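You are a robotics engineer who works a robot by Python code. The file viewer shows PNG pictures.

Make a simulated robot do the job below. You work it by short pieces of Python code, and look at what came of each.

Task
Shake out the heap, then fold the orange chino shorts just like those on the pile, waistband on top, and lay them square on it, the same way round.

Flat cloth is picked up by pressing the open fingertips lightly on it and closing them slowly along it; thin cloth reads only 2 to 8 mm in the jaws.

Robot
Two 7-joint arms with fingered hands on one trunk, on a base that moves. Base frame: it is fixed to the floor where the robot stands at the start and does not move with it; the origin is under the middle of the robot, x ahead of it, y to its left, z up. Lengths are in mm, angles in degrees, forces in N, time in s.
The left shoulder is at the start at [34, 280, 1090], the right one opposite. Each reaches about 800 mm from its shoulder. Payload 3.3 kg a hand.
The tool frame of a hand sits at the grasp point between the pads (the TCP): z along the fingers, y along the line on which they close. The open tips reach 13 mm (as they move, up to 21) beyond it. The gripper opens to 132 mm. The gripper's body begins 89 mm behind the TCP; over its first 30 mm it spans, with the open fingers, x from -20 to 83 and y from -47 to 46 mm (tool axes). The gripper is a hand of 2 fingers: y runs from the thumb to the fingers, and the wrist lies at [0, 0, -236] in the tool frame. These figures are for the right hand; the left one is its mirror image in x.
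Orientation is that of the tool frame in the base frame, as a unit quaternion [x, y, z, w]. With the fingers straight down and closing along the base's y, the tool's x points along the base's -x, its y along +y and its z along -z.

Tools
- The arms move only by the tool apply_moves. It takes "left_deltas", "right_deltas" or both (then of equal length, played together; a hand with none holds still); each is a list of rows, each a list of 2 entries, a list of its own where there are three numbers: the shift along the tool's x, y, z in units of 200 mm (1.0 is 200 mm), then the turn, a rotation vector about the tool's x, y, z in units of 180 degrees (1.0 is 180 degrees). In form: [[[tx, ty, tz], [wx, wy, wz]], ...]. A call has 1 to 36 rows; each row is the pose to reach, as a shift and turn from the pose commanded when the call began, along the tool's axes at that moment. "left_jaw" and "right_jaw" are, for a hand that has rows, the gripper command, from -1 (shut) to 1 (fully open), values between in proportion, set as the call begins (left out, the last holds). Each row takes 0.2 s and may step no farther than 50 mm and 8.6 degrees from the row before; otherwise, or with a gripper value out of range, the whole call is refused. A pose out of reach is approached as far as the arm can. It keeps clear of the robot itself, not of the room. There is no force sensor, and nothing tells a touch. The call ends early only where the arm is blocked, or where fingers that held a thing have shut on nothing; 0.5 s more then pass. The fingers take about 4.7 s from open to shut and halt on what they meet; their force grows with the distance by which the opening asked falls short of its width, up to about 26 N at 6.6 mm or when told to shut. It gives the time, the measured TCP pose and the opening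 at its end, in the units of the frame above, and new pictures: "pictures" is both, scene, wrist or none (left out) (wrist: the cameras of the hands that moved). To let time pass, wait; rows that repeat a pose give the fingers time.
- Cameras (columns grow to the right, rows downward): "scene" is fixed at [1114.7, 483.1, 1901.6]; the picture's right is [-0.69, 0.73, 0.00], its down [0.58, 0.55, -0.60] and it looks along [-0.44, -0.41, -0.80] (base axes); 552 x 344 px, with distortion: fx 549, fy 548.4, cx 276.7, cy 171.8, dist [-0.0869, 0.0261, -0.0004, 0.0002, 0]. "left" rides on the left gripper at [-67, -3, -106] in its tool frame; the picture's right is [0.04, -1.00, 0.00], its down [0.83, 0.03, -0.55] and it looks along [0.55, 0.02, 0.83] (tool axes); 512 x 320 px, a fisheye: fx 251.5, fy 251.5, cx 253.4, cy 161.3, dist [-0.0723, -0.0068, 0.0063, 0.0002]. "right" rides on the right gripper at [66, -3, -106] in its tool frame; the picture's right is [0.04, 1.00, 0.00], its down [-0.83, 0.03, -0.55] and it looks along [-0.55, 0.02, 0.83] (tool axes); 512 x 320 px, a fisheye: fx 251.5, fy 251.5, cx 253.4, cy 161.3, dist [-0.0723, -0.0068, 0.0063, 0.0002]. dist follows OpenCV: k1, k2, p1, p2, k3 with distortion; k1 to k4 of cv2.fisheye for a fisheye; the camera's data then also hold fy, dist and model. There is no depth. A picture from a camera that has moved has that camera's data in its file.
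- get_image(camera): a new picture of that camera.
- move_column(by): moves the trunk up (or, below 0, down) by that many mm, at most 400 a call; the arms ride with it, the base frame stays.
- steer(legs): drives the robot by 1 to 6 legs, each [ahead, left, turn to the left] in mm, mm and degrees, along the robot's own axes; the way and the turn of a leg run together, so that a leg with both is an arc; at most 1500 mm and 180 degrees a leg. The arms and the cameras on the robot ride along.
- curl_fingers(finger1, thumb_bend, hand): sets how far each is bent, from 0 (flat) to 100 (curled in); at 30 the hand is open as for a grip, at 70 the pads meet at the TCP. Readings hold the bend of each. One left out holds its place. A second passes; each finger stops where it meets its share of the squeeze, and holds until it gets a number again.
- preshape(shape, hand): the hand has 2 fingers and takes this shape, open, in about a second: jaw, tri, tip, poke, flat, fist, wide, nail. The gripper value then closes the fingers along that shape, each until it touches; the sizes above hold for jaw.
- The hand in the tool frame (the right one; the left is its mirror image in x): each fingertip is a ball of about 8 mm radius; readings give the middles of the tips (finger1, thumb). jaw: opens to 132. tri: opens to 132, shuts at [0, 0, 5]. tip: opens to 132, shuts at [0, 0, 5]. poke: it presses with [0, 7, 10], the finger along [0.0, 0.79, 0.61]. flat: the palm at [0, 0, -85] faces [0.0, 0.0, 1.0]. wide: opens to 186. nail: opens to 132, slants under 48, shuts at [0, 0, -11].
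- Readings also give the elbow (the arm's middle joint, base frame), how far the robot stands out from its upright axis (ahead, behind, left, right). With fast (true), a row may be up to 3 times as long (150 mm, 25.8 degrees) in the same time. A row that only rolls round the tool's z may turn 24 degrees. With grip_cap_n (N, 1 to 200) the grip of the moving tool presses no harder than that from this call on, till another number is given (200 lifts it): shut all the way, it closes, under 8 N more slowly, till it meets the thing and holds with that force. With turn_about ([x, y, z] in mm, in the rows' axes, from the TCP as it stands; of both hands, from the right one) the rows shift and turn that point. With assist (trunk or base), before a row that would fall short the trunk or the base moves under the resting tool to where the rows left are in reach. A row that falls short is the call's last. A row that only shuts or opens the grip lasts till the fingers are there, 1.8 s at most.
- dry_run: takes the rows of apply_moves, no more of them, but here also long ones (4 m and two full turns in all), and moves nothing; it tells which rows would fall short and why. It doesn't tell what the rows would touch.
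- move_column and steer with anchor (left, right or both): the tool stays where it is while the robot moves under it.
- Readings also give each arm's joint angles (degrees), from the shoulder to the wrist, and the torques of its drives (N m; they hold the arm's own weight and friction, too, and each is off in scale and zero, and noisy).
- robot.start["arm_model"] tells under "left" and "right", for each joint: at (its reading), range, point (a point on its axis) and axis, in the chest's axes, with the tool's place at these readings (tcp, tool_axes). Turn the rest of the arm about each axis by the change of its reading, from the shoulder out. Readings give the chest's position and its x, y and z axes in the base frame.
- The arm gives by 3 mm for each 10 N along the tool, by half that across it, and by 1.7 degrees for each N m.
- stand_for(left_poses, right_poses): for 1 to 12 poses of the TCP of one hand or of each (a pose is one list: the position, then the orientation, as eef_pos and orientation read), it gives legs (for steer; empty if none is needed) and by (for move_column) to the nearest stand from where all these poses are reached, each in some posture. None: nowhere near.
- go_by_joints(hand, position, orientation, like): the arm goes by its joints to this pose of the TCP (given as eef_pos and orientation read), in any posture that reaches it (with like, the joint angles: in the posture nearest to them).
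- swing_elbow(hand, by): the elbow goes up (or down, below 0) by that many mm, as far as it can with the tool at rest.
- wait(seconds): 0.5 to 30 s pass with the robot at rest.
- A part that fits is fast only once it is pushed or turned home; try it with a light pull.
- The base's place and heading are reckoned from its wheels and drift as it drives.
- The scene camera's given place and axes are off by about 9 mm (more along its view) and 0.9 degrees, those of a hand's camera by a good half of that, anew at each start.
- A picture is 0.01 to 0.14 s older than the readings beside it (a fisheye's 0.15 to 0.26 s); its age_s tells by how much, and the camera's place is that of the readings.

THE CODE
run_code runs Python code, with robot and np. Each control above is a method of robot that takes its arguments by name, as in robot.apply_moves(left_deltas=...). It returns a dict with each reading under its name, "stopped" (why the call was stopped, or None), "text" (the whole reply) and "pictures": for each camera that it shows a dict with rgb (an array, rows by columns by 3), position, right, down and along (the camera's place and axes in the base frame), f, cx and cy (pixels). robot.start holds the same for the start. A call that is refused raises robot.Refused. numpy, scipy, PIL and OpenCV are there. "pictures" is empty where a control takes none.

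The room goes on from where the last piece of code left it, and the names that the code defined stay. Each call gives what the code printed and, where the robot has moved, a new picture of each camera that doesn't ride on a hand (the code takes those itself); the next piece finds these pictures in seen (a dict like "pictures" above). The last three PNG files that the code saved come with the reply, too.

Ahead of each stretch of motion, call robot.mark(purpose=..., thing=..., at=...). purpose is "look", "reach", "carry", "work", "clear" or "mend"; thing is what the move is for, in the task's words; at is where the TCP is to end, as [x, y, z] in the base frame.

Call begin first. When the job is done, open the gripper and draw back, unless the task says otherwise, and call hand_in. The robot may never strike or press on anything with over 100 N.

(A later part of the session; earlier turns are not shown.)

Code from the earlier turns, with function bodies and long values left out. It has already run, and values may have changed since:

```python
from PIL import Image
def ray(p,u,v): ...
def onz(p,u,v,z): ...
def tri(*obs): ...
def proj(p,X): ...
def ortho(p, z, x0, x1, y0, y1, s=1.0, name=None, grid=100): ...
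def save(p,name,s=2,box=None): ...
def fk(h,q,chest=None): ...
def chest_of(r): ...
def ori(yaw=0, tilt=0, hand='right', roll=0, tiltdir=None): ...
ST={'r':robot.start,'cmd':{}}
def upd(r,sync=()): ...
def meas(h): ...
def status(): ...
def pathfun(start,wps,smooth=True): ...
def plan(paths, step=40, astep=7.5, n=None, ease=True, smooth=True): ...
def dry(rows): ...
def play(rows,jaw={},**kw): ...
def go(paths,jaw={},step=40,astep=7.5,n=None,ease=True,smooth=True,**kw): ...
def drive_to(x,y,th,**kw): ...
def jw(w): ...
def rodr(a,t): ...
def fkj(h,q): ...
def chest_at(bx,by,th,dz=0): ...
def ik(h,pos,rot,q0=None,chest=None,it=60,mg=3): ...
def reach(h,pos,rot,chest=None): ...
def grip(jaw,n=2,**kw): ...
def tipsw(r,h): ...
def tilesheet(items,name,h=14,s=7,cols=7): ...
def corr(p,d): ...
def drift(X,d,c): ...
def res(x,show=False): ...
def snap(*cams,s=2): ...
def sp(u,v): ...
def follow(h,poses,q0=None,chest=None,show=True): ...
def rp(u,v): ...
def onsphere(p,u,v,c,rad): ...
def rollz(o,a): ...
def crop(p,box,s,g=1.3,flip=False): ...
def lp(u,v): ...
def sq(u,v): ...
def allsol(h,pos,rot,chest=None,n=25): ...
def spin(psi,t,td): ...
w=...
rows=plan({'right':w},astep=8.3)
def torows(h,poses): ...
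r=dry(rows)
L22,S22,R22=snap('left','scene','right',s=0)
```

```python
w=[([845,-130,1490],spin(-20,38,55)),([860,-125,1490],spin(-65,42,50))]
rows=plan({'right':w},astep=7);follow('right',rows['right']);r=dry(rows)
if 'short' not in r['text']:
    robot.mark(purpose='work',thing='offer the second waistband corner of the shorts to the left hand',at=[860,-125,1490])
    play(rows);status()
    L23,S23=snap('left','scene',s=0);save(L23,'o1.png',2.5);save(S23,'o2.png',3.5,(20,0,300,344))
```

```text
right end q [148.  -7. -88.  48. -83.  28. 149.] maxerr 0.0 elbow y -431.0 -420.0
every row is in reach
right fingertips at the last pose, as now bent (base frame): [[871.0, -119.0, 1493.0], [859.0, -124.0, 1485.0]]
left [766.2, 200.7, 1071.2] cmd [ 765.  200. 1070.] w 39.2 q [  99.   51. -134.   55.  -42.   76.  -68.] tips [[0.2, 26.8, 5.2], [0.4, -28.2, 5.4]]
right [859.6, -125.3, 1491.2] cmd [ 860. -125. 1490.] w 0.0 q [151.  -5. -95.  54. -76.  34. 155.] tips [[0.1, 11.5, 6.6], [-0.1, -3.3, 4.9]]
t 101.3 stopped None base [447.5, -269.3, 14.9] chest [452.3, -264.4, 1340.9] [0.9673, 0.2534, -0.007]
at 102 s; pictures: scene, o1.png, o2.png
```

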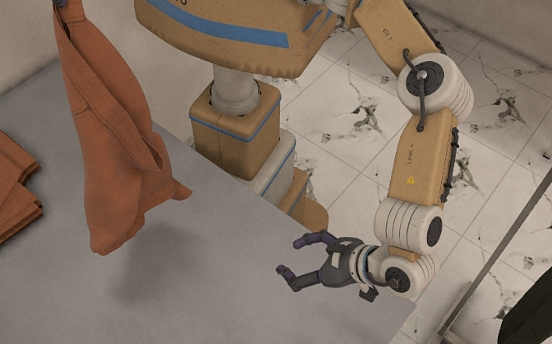

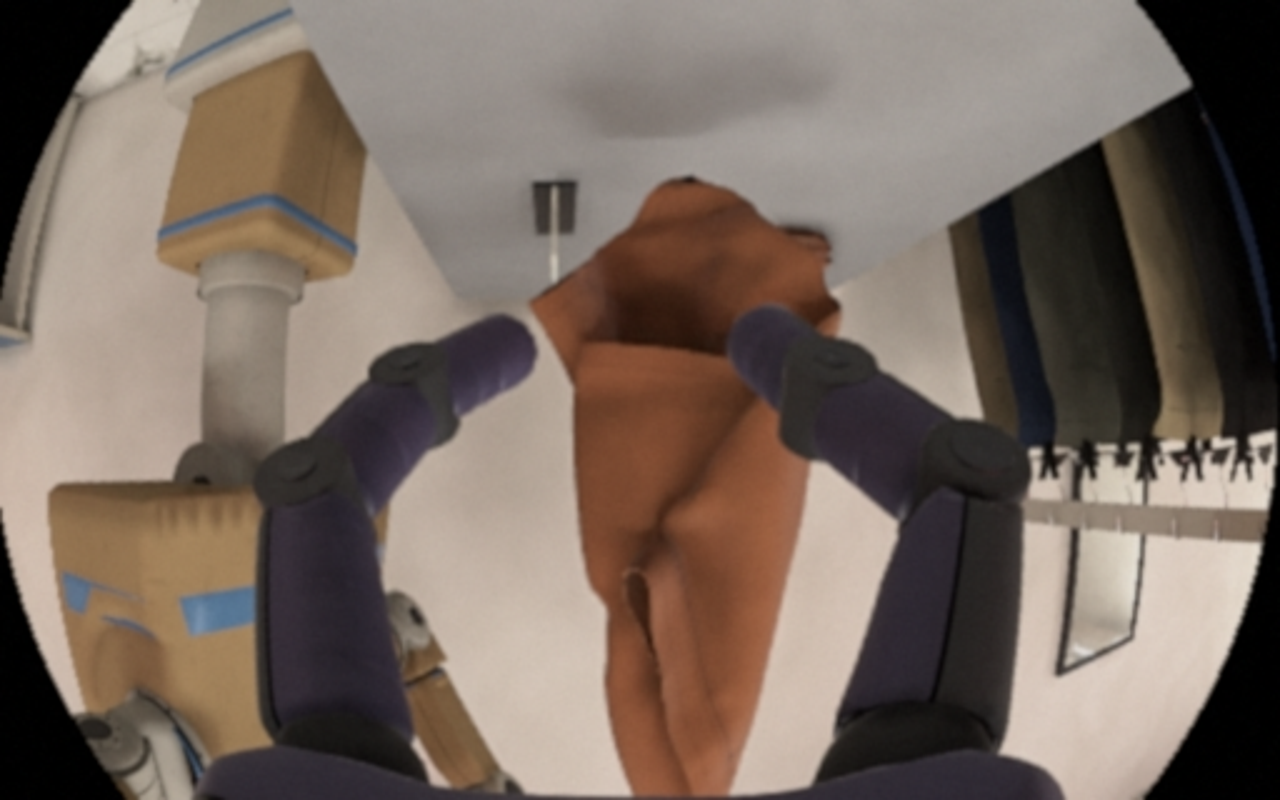

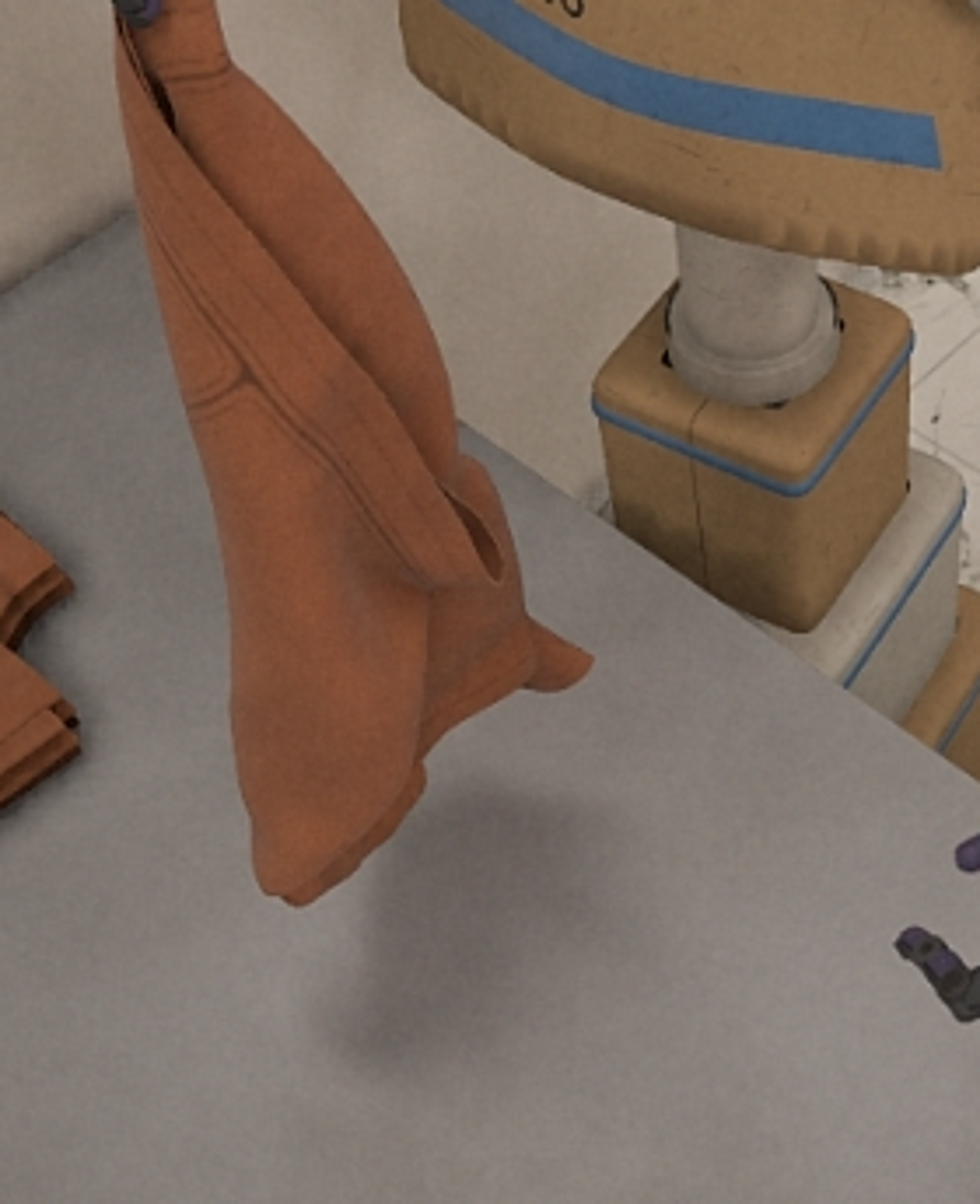

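```python
L24,S24=snap('left','scene',s=0)
Image.fromarray(np.hstack([crop(L24,(225,180,315,300),8),crop(S24,(100,90,190,210),8)])).save('o1.png')
```

```text
at 105 s; pictures: o1.png
```

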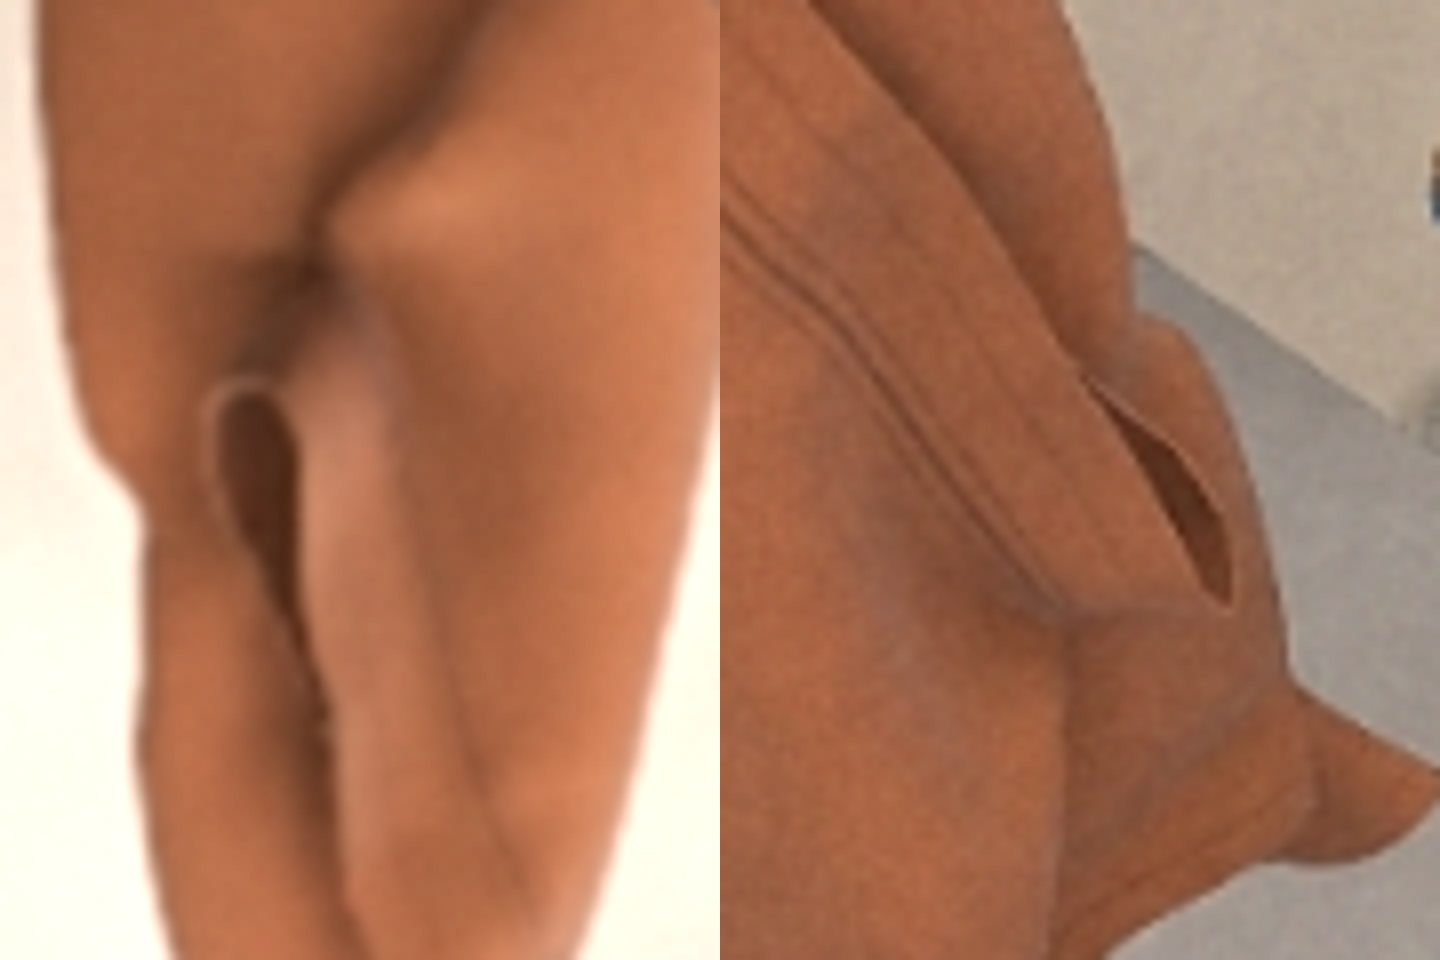

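```python
def lp(u,v): return (225+u/8-.44,180+v/8-.44)
def sq(u,v): return (100+(u-720)/8-.44,90+v/8-.44)
c,e=tri((S24,*sq(1228,610)),(L24,*lp(245,382)));print(c,e)
s_,e=tri((S24,*sq(1060,608)),(L24,*lp(350,290)));print(s_,e)
m_,e=tri((S24,*sq(1085,375)),(L24,*lp(305,660)));print(m_,e)
hd=np.degrees(np.arctan2(*(s_-c)[[1,0]]));print(hd)
o=ori(-65,65,'left');h=np.array([np.cos(np.radians(-65)),np.sin(np.radians(-65)),0])
rows=plan({'left':[(c-55*h+[0,0,18],o)]},step=35);follow('left',rows['left']);r=dry(rows)
if 'short' not in r['text']:
    robot.mark(purpose='reach',thing='second waistband corner of the orange chino shorts',at=list(map(float,c+20*h+[0,0,15])))
    play(rows);status()
    L25,S25=snap('left','scene',s=0);save(L25,'o1.png',2.5);save(S25,'o2.png',6,(100,90,260,250))
```

```text
[ 817.5  -49.7 1162.8] [5.6, 5.6]
[ 842.8  -82.6 1152.7] [1.6, 1.6]
[ 828.6  -69.2 1230.1] [1.8, 1.8]
-52.439825156290944
left end q [ 88.  67. -93. 111. -27.  31. -20.] maxerr 0.0 elbow y 271.0 296.0
every row is in reach
left fingertips at the last pose, as now bent (base frame): [[772.0, -15.0, 1180.0], [822.0, 8.0, 1180.0]]
left [794.9, 0.6, 1182.1] cmd [7.9430e+02 1.0000e-01 1.1808e+03] w 39.2 q [ 88.  68. -92. 112. -27.  31. -20.] tips [[0.1, 28.3, 5.4], [0.4, -28.2, 5.4]]
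right [858.9, -124.8, 1490.7] cmd [ 860. -125. 1490.] w 0.0 q [151.  -6. -95.  54. -76.  34. 155.] tips [[0.1, 11.5, 6.6], [-0.1, -3.3, 4.9]]
t 107.4 stopped None base [447.5, -269.3, 14.9] chest [451.8, -264.9, 1340.9] [0.9673, 0.2534, -0.0065]
at 107 s; pictures: scene, o1.png, o2.png
```

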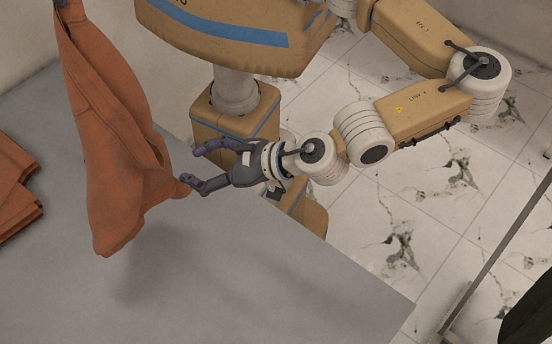

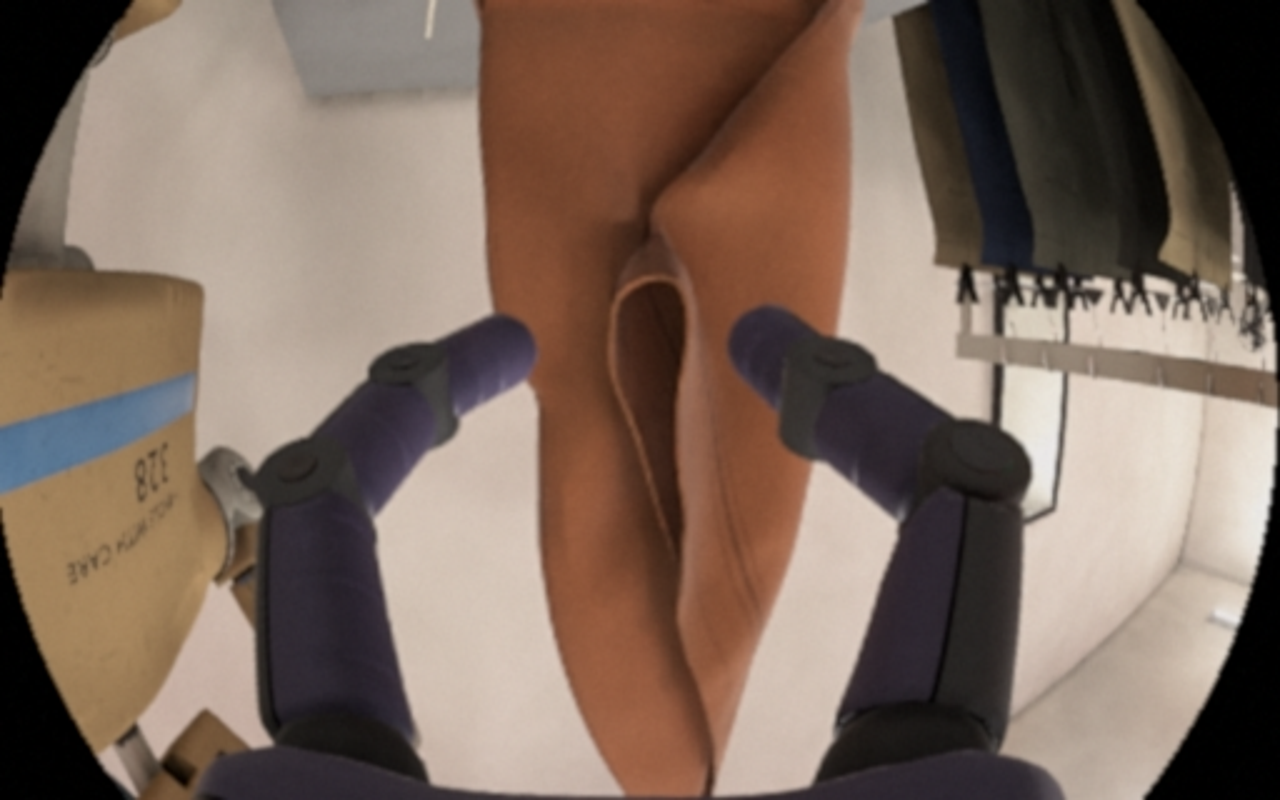

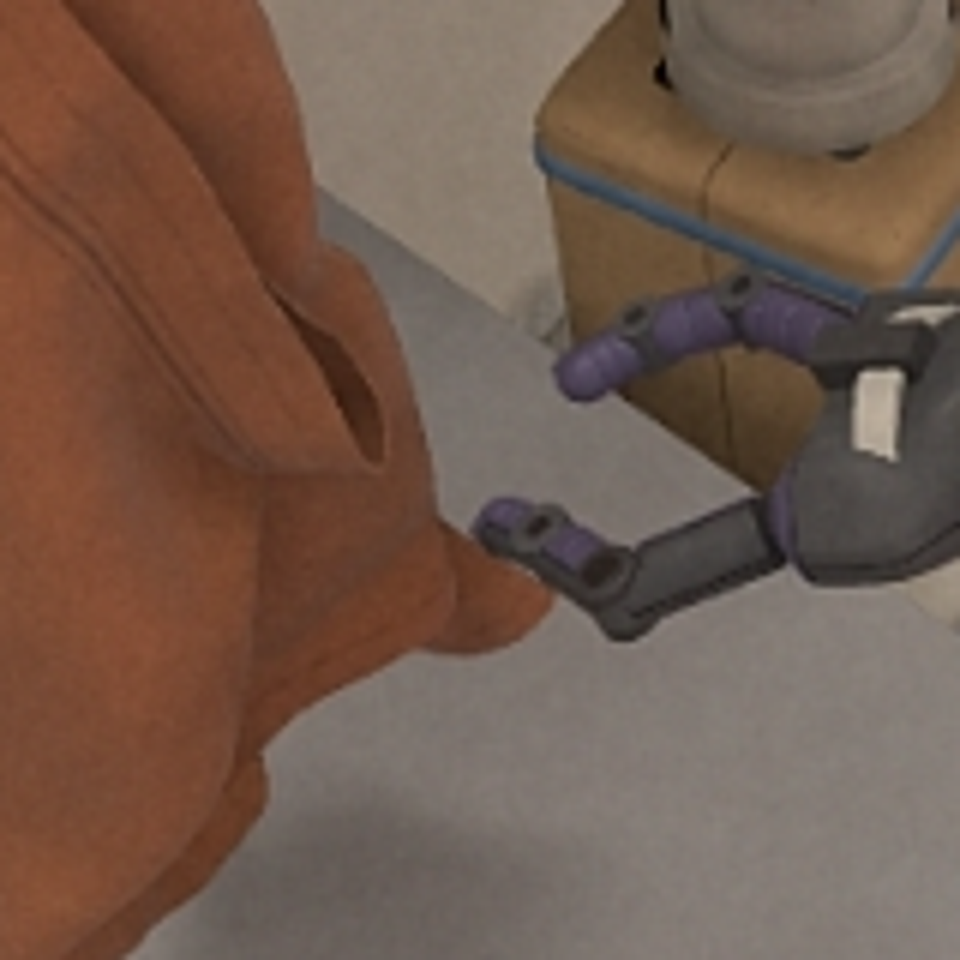

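```python
c,e=tri((S25,100+378/6-.42,90+470/6-.42),(L25,655/2.5-.3,277/2.5-.3));print(c,e)
m_,e=tri((S25,100+268/6-.42,90+280/6-.42),(L25,678/2.5-.3,565/2.5-.3));print(m_,e)
up=(m_-c)/np.linalg.norm(m_-c);sd=np.array([25,-38,-10.]);sd/=np.linalg.norm(sd)
gp=c+22*up+20*sd;print(gp)
p,o=ST['cmd']['left'];print(o.inv().apply(gp-p))
go({'left':[(gp-o.apply([0,0,5]),o)]},step=25)
L26=snap('left',s=0);save(L26,'o3.png',1.5)
grip({'left':-1},n=1);status()
L27,S27=snap('left','scene',s=0);save(L27,'o1.png',2);save(S27,'o2.png',6,(100,90,260,250))
```

```text
[ 825.   -46.  1163.8] [2.5, 2.5]
[ 836.3  -53.2 1254.8] [5.1, 5.1]
[ 838.43867176  -64.04072671 1181.2709541 ]
[ 32.90342726 -12.91622828  69.44725513]
left [837.0, -59.7, 1185.1] cmd [ 836.5  -59.9 1183.4] w 0.0 q [ 86.  56. -90. 108. -26.  22. -15.] tips [[0.1, 8.0, 6.9], [-0.1, -7.0, 6.3]]
right [859.1, -125.2, 1490.8] cmd [ 860. -125. 1490.] w 0.0 q [151.  -6. -95.  54. -76.  34. 155.] tips [[0.1, 11.5, 6.6], [-0.1, -3.3, 4.9]]
t 111.9 stopped None base [447.5, -269.3, 14.9] chest [452.3, -265.3, 1340.9] [0.9673, 0.2534, -0.0068]
at 113 s; pictures: scene, o3.png, o1.png, o2.png
```

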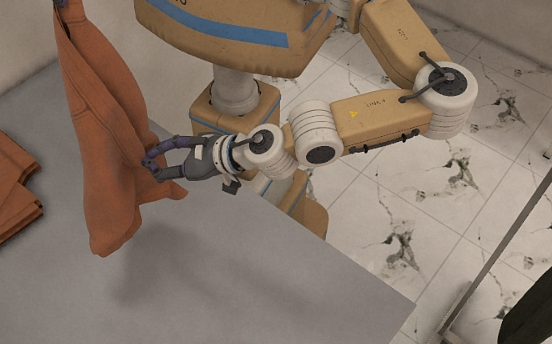

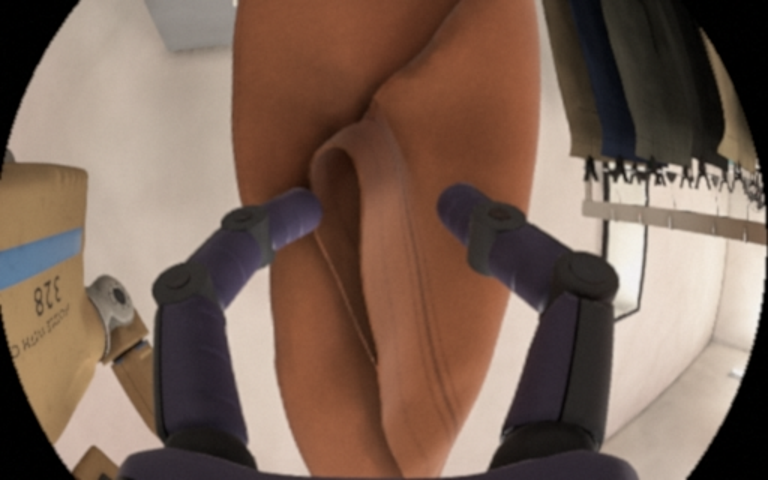

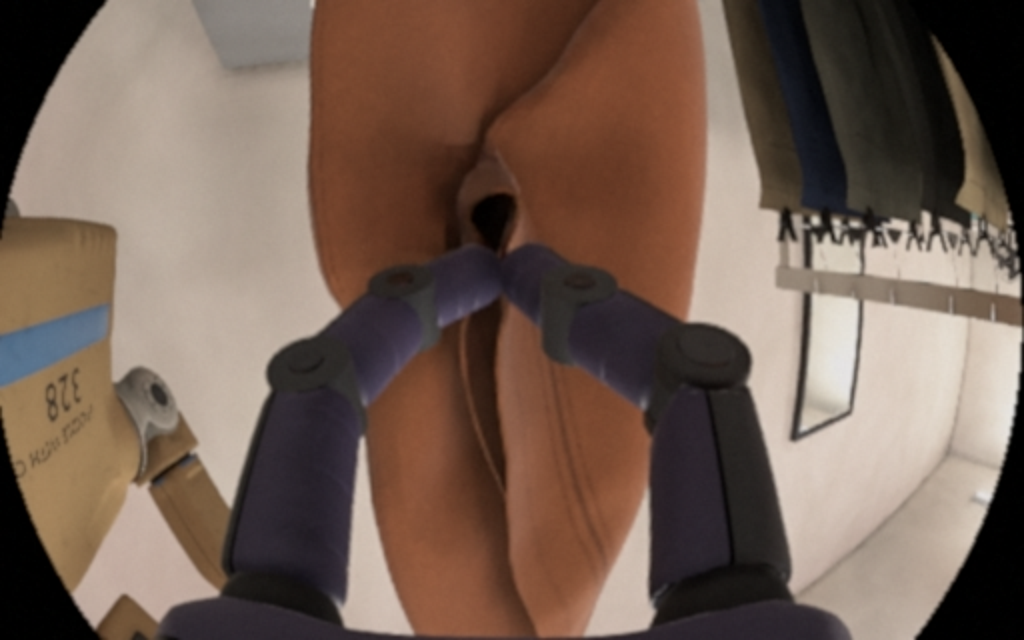

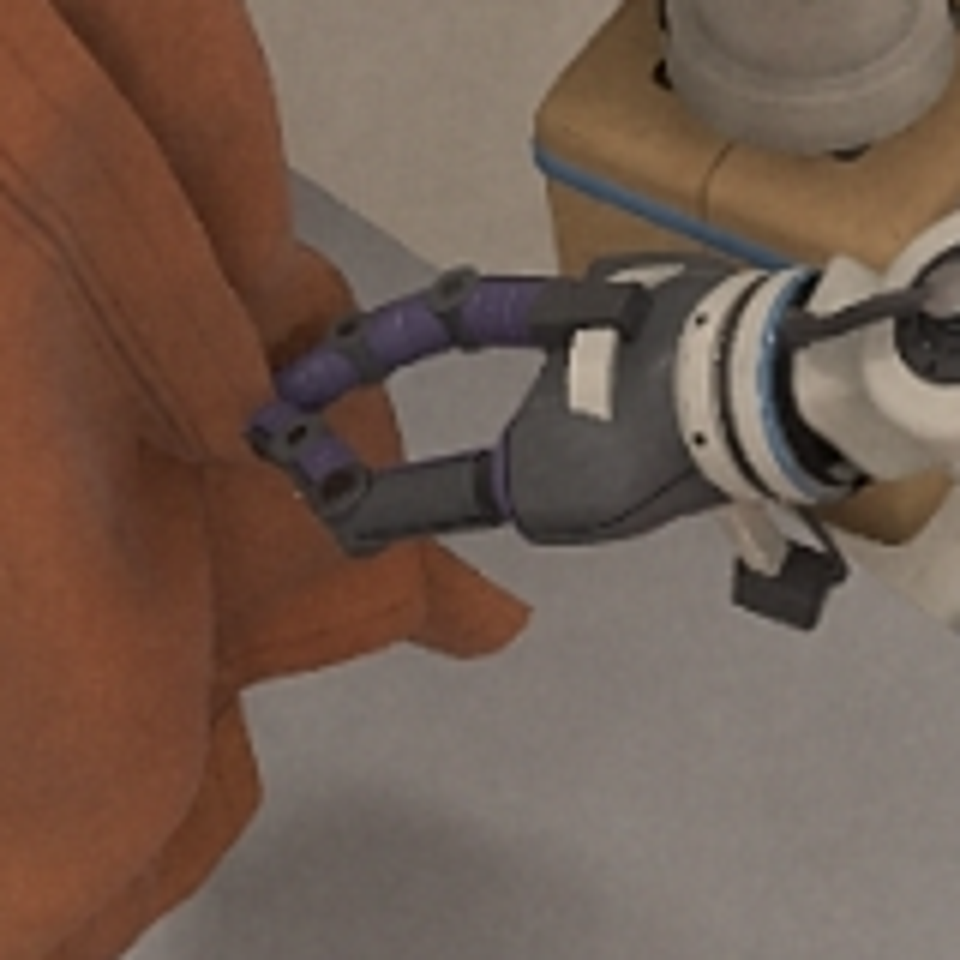

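```python
robot.mark(purpose='mend',thing='second waistband corner of the orange chino shorts',at=[835,-65,1185])
p,o=ST['cmd']['left']
go({'left':[(p+o.apply([0,0,-28]),o)]},{'left':jw(58)},n=9);status()
L28,S28=snap('left','scene',s=0);save(L28,'o1.png',2.5);save(S28,'o2.png',6,(100,90,260,250))
```

```text
left [826.1, -36.8, 1197.0] cmd [ 825.8  -36.9 1195.2] w 58.0 q [ 89.  60. -91. 109. -27.  26. -15.] tips [[0.1, 37.4, 5.6], [0.4, -38.2, 4.4]]
right [859.1, -125.5, 1490.5] cmd [ 860. -125. 1490.] w 0.0 q [151.  -5. -94.  55. -76.  34. 156.] tips [[0.1, 11.5, 6.6], [-0.1, -3.3, 4.9]]
t 115.0 stopped None base [447.5, -269.3, 14.9] chest [452.2, -265.2, 1341.5] [0.9674, 0.2533, -0.0067]
at 116 s; pictures: scene, o1.png, o2.png
```

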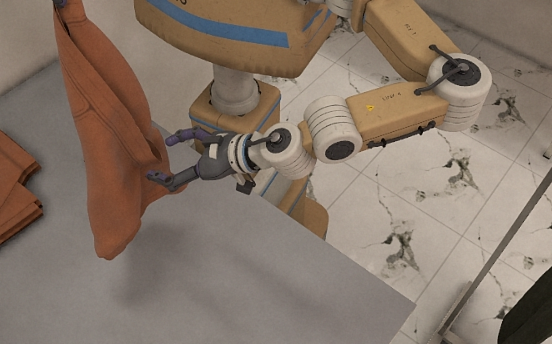

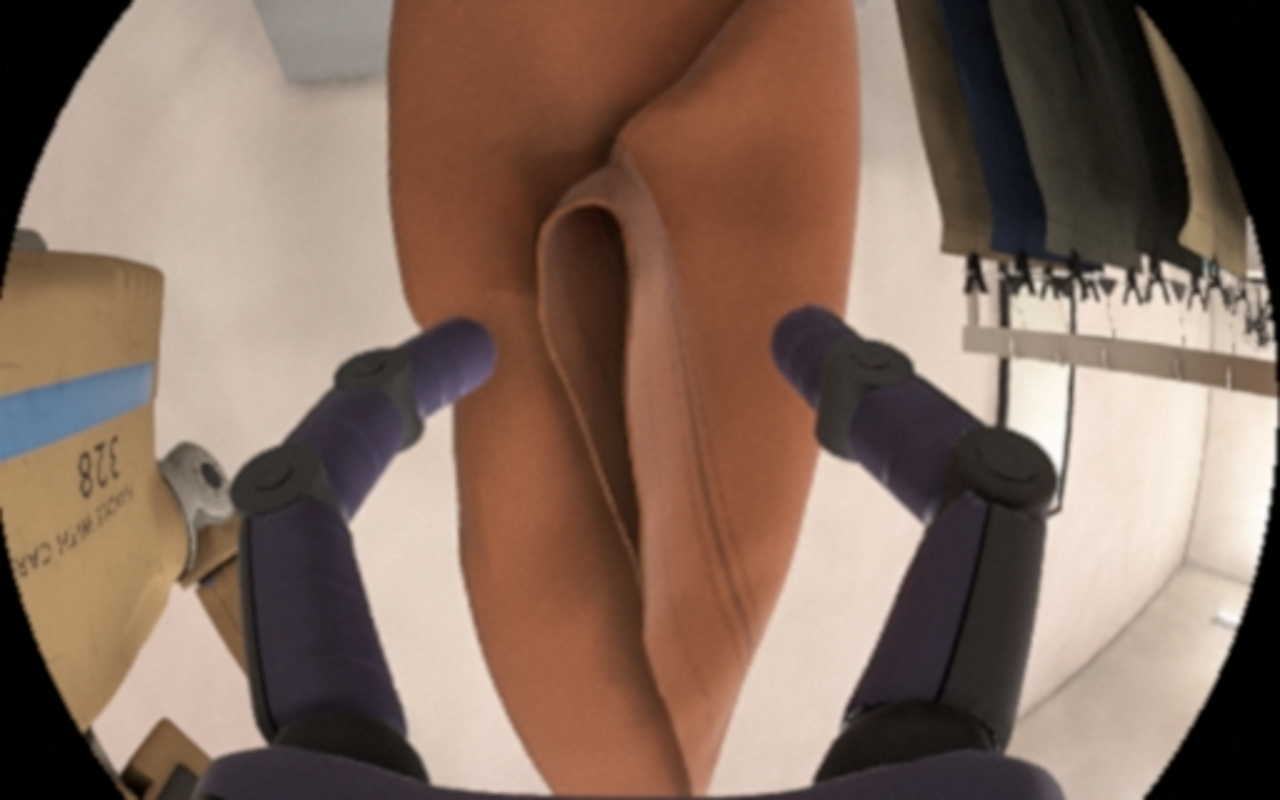

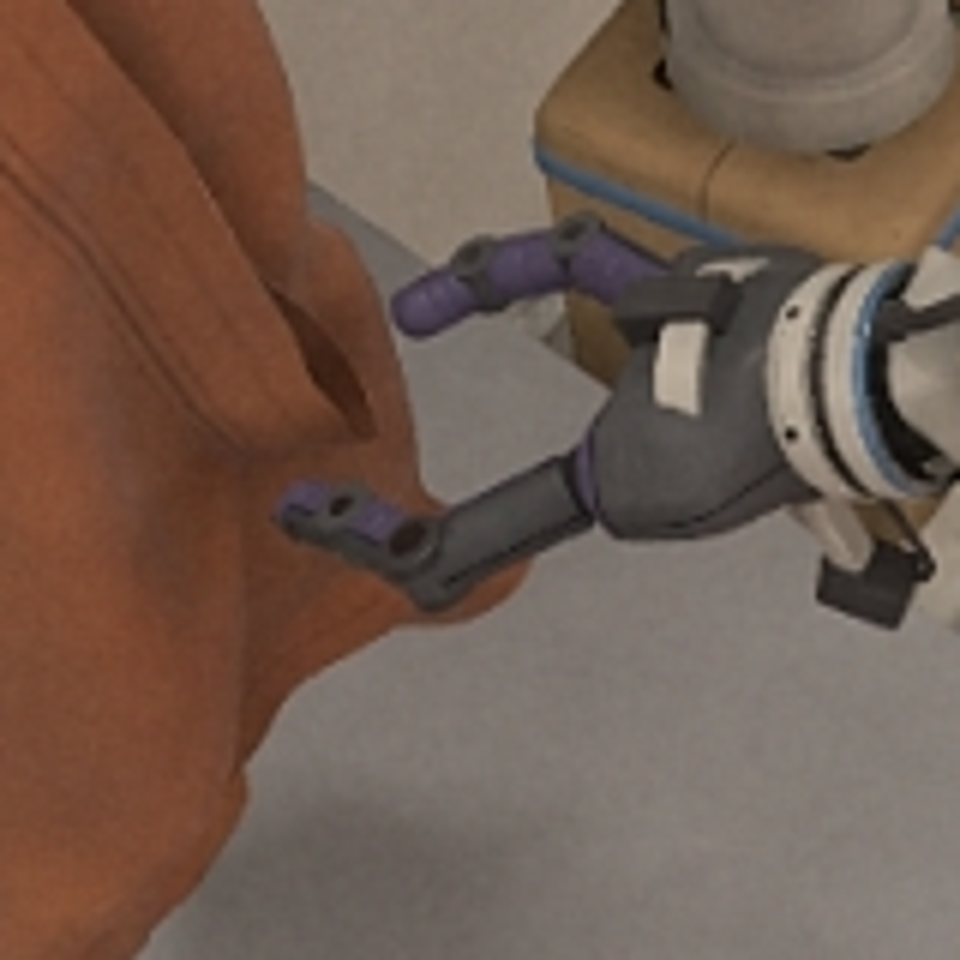

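```python
L29,S29=snap('left','scene',s=0)
T_=tipsw(ST['r'],'left');print(np.round(T_),(proj(S29,T_)-[100,90]+.42)*6,(proj(L29,T_)+.3)*2.5)
p,o=meas('left')
for nm,a,b in(('corner',(368,438),(590,203)),('cross',(268,282),(640,575)),('seam',(243,452),(622,150))):
    X,e=tri((S28,100+a[0]/6-.42,90+a[1]/6-.42),(L28,b[0]/2.5-.3,b[1]/2.5-.3));print(nm,X,e,o.inv().apply(X-p).round(1))
Image.fromarray(np.hstack([crop(L29,(170,40,350,240),4.8),crop(S29,(100,90,220,210),8)])).save('o1.png')
```

```text
[[ 794.  -57. 1195.]
 [ 862.  -24. 1196.]] [[420.17894128 311.89837823]
 [307.69085139 514.10914812]] [[460.00152532 344.90687923]
 [815.37472028 339.05357595]]
corner [ 823.2  -53.5 1165. ] [0.9, 0.9] [-23.2   9.9  26. ]
cross [ 836.7  -53.8 1252.2] [4.0, 4.0] [58.4 -2.7 -5.1]
seam [ 845.2  -89.9 1143.3] [2.9, 2.9] [-25.2   5.6  73.5]
at 118 s; pictures: o1.png
```

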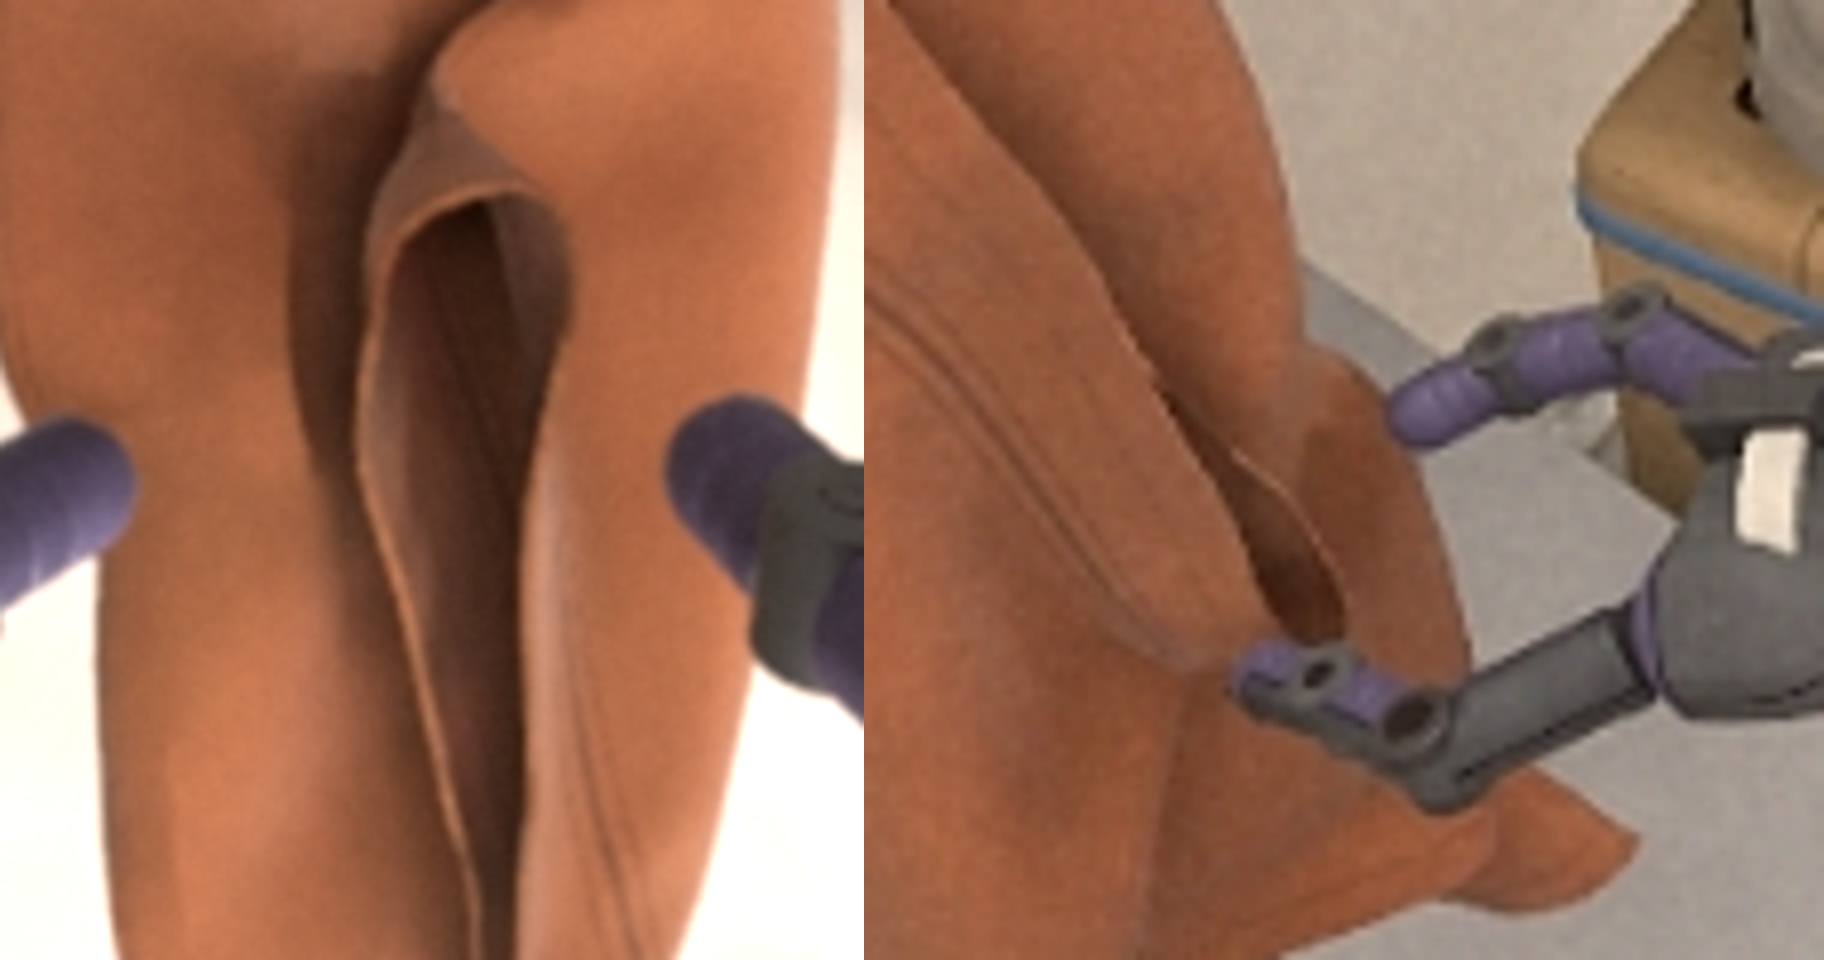

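```python
r=robot.wait(seconds=1.5);upd(r)
L30=snap('left',s=0);save(L30,'o3.png',1.5)
p,o=ST['cmd']['left']
go({'left':[(p+o.apply([-3,2,48]),o)]},step=20)
L31,S31=snap('left','scene',s=0);save(L31,'o1.png',2);save(S31,'o2.png',6,(100,90,260,250))
```

```text
at 123 s; pictures: scene, o3.png, o1.png, o2.png
```

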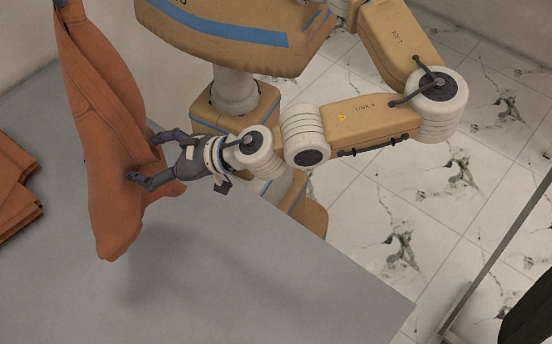

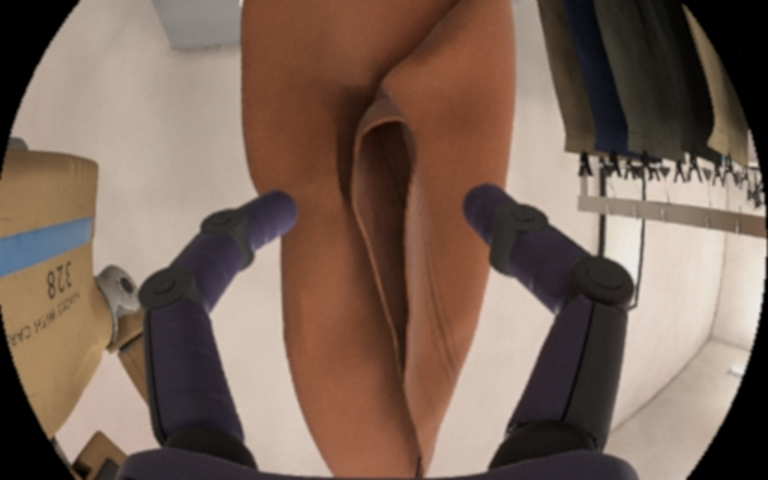

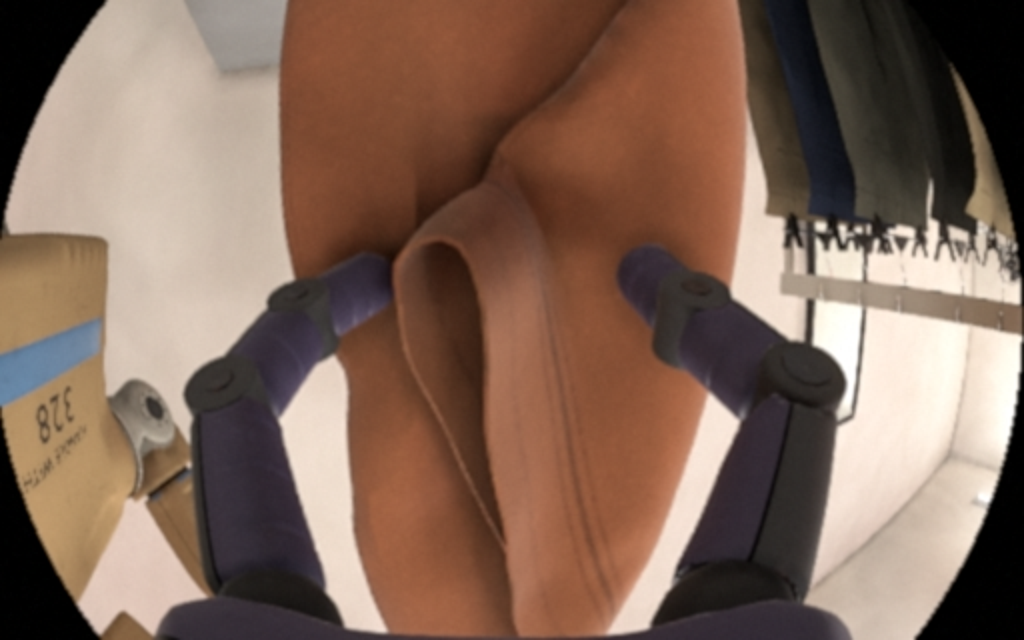

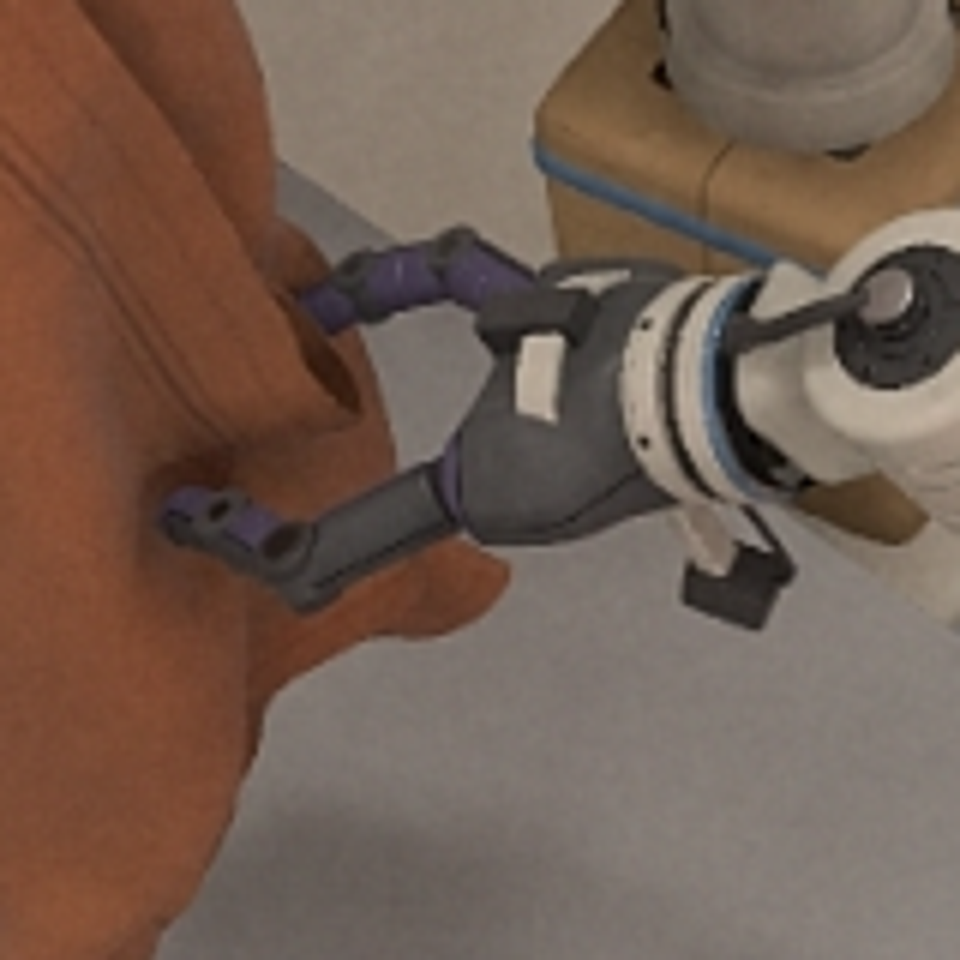

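```python
p,o=meas('left')
for nm,a,b in(('corner',(358,415),(435,237)),('cross',(262,278),(505,550)),('seam',(228,442),(505,175))):
    X,e=tri((S31,100+a[0]/6-.42,90+a[1]/6-.42),(L31,b[0]/2-.25,b[1]/2-.25));print(nm,X,e,o.inv().apply(X-p).round(1))
L32,S32=snap('left','scene',s=0)
Image.fromarray(np.hstack([crop(L32,(170,40,350,240),4.8),crop(S32,(100,90,220,210),8)])).save('o1.png')
```

```text
corner [ 819.3  -63.3 1163.3] [1.1, 1.1] [-18.5  15.2 -14.7]
cross [ 834.8  -63.1 1241.8] [1.9, 1.9] [ 55.4   0.8 -41.8]
seam [ 847.4  -93.6 1146.8] [3.1, 3.1] [-17.    2.6  28. ]
at 126 s; pictures: o1.png
```

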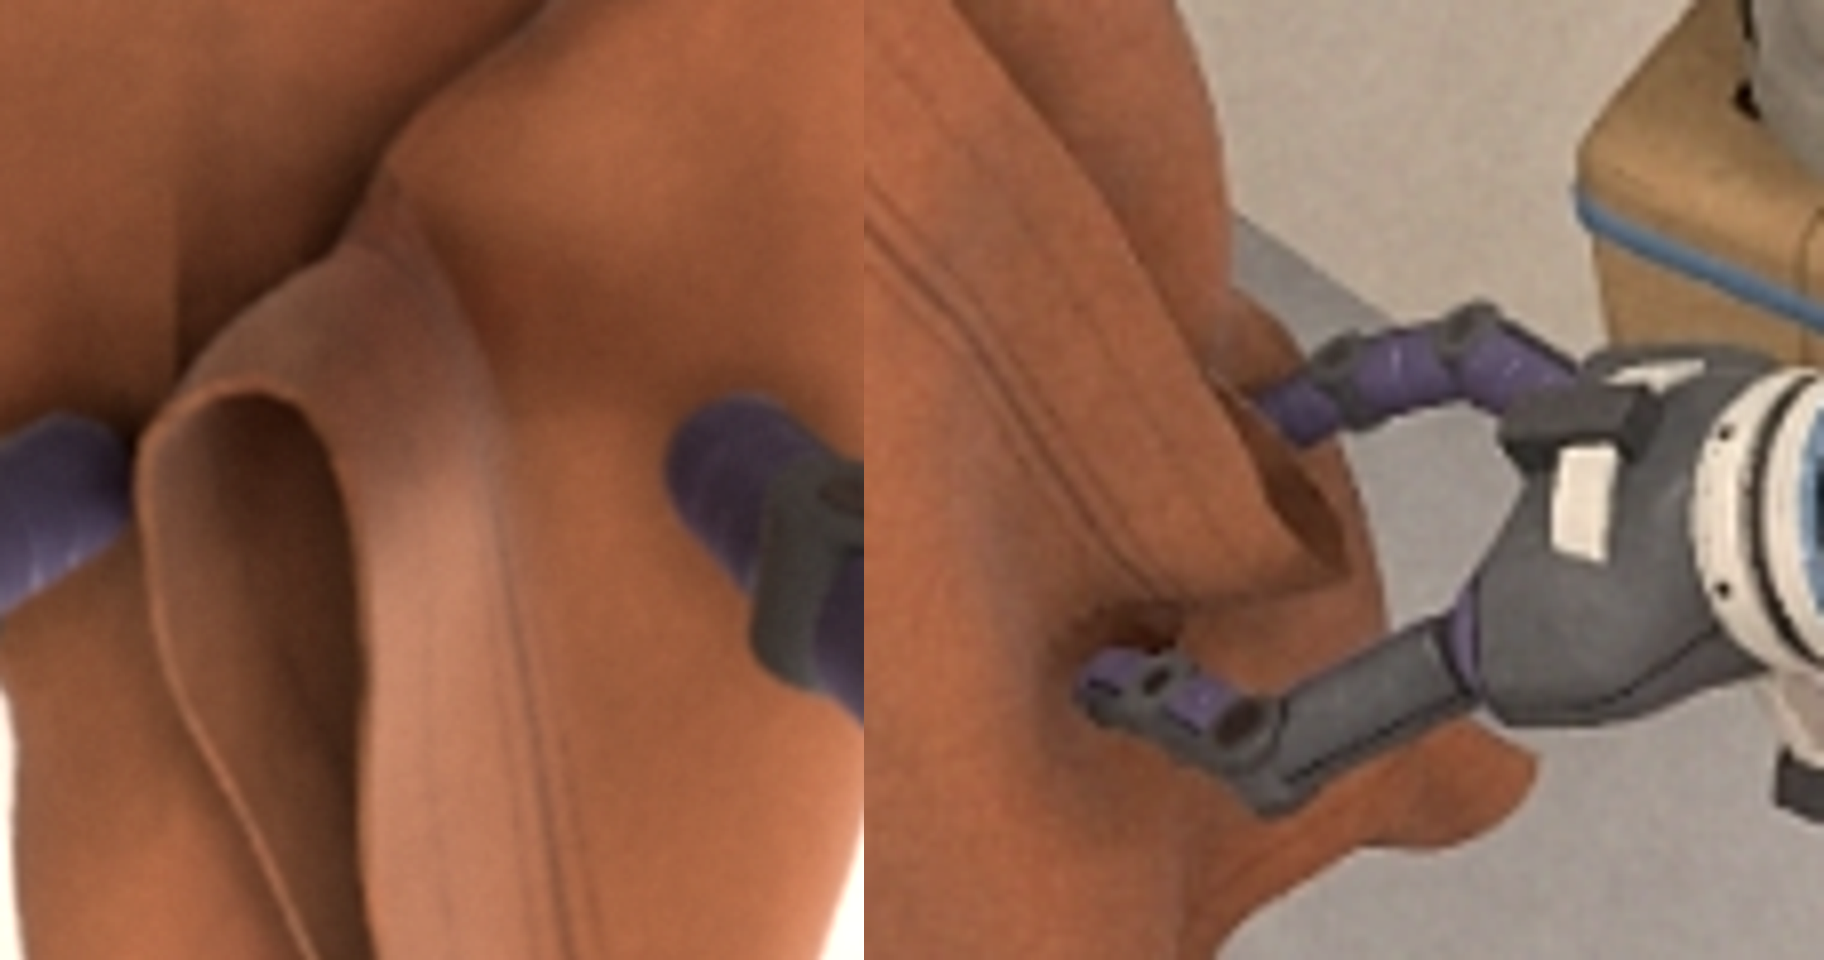

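```python
p,o=ST['cmd']['left']
go({'left':[(p+o.apply([0,7,1]),o)]},{'left':-1},n=8);grip({'left':-1},n=1);status()
L33,S33=snap('left','scene',s=0);save(L33,'o1.png',2);save(S33,'o2.png',6,(100,90,260,250))
```

```text
left [836.5, -79.2, 1173.5] cmd [ 835.9  -79.8 1171.8] w 0.0 q [ 85.  53. -91. 110. -24.  19. -15.] tips [[-0.1, 9.2, 7.7], [-0.4, -8.1, 5.5]]
right [859.1, -125.5, 1490.4] cmd [ 860. -125. 1490.] w 0.0 q [151.  -5. -94.  55. -76.  34. 156.] tips [[0.1, 11.5, 6.6], [-0.1, -3.3, 4.9]]
t 132.0 stopped None base [447.5, -269.3, 14.9] chest [452.4, -265.4, 1341.5] [0.9673, 0.2534, -0.0068]
at 132 s; pictures: scene, o1.png, o2.png
```

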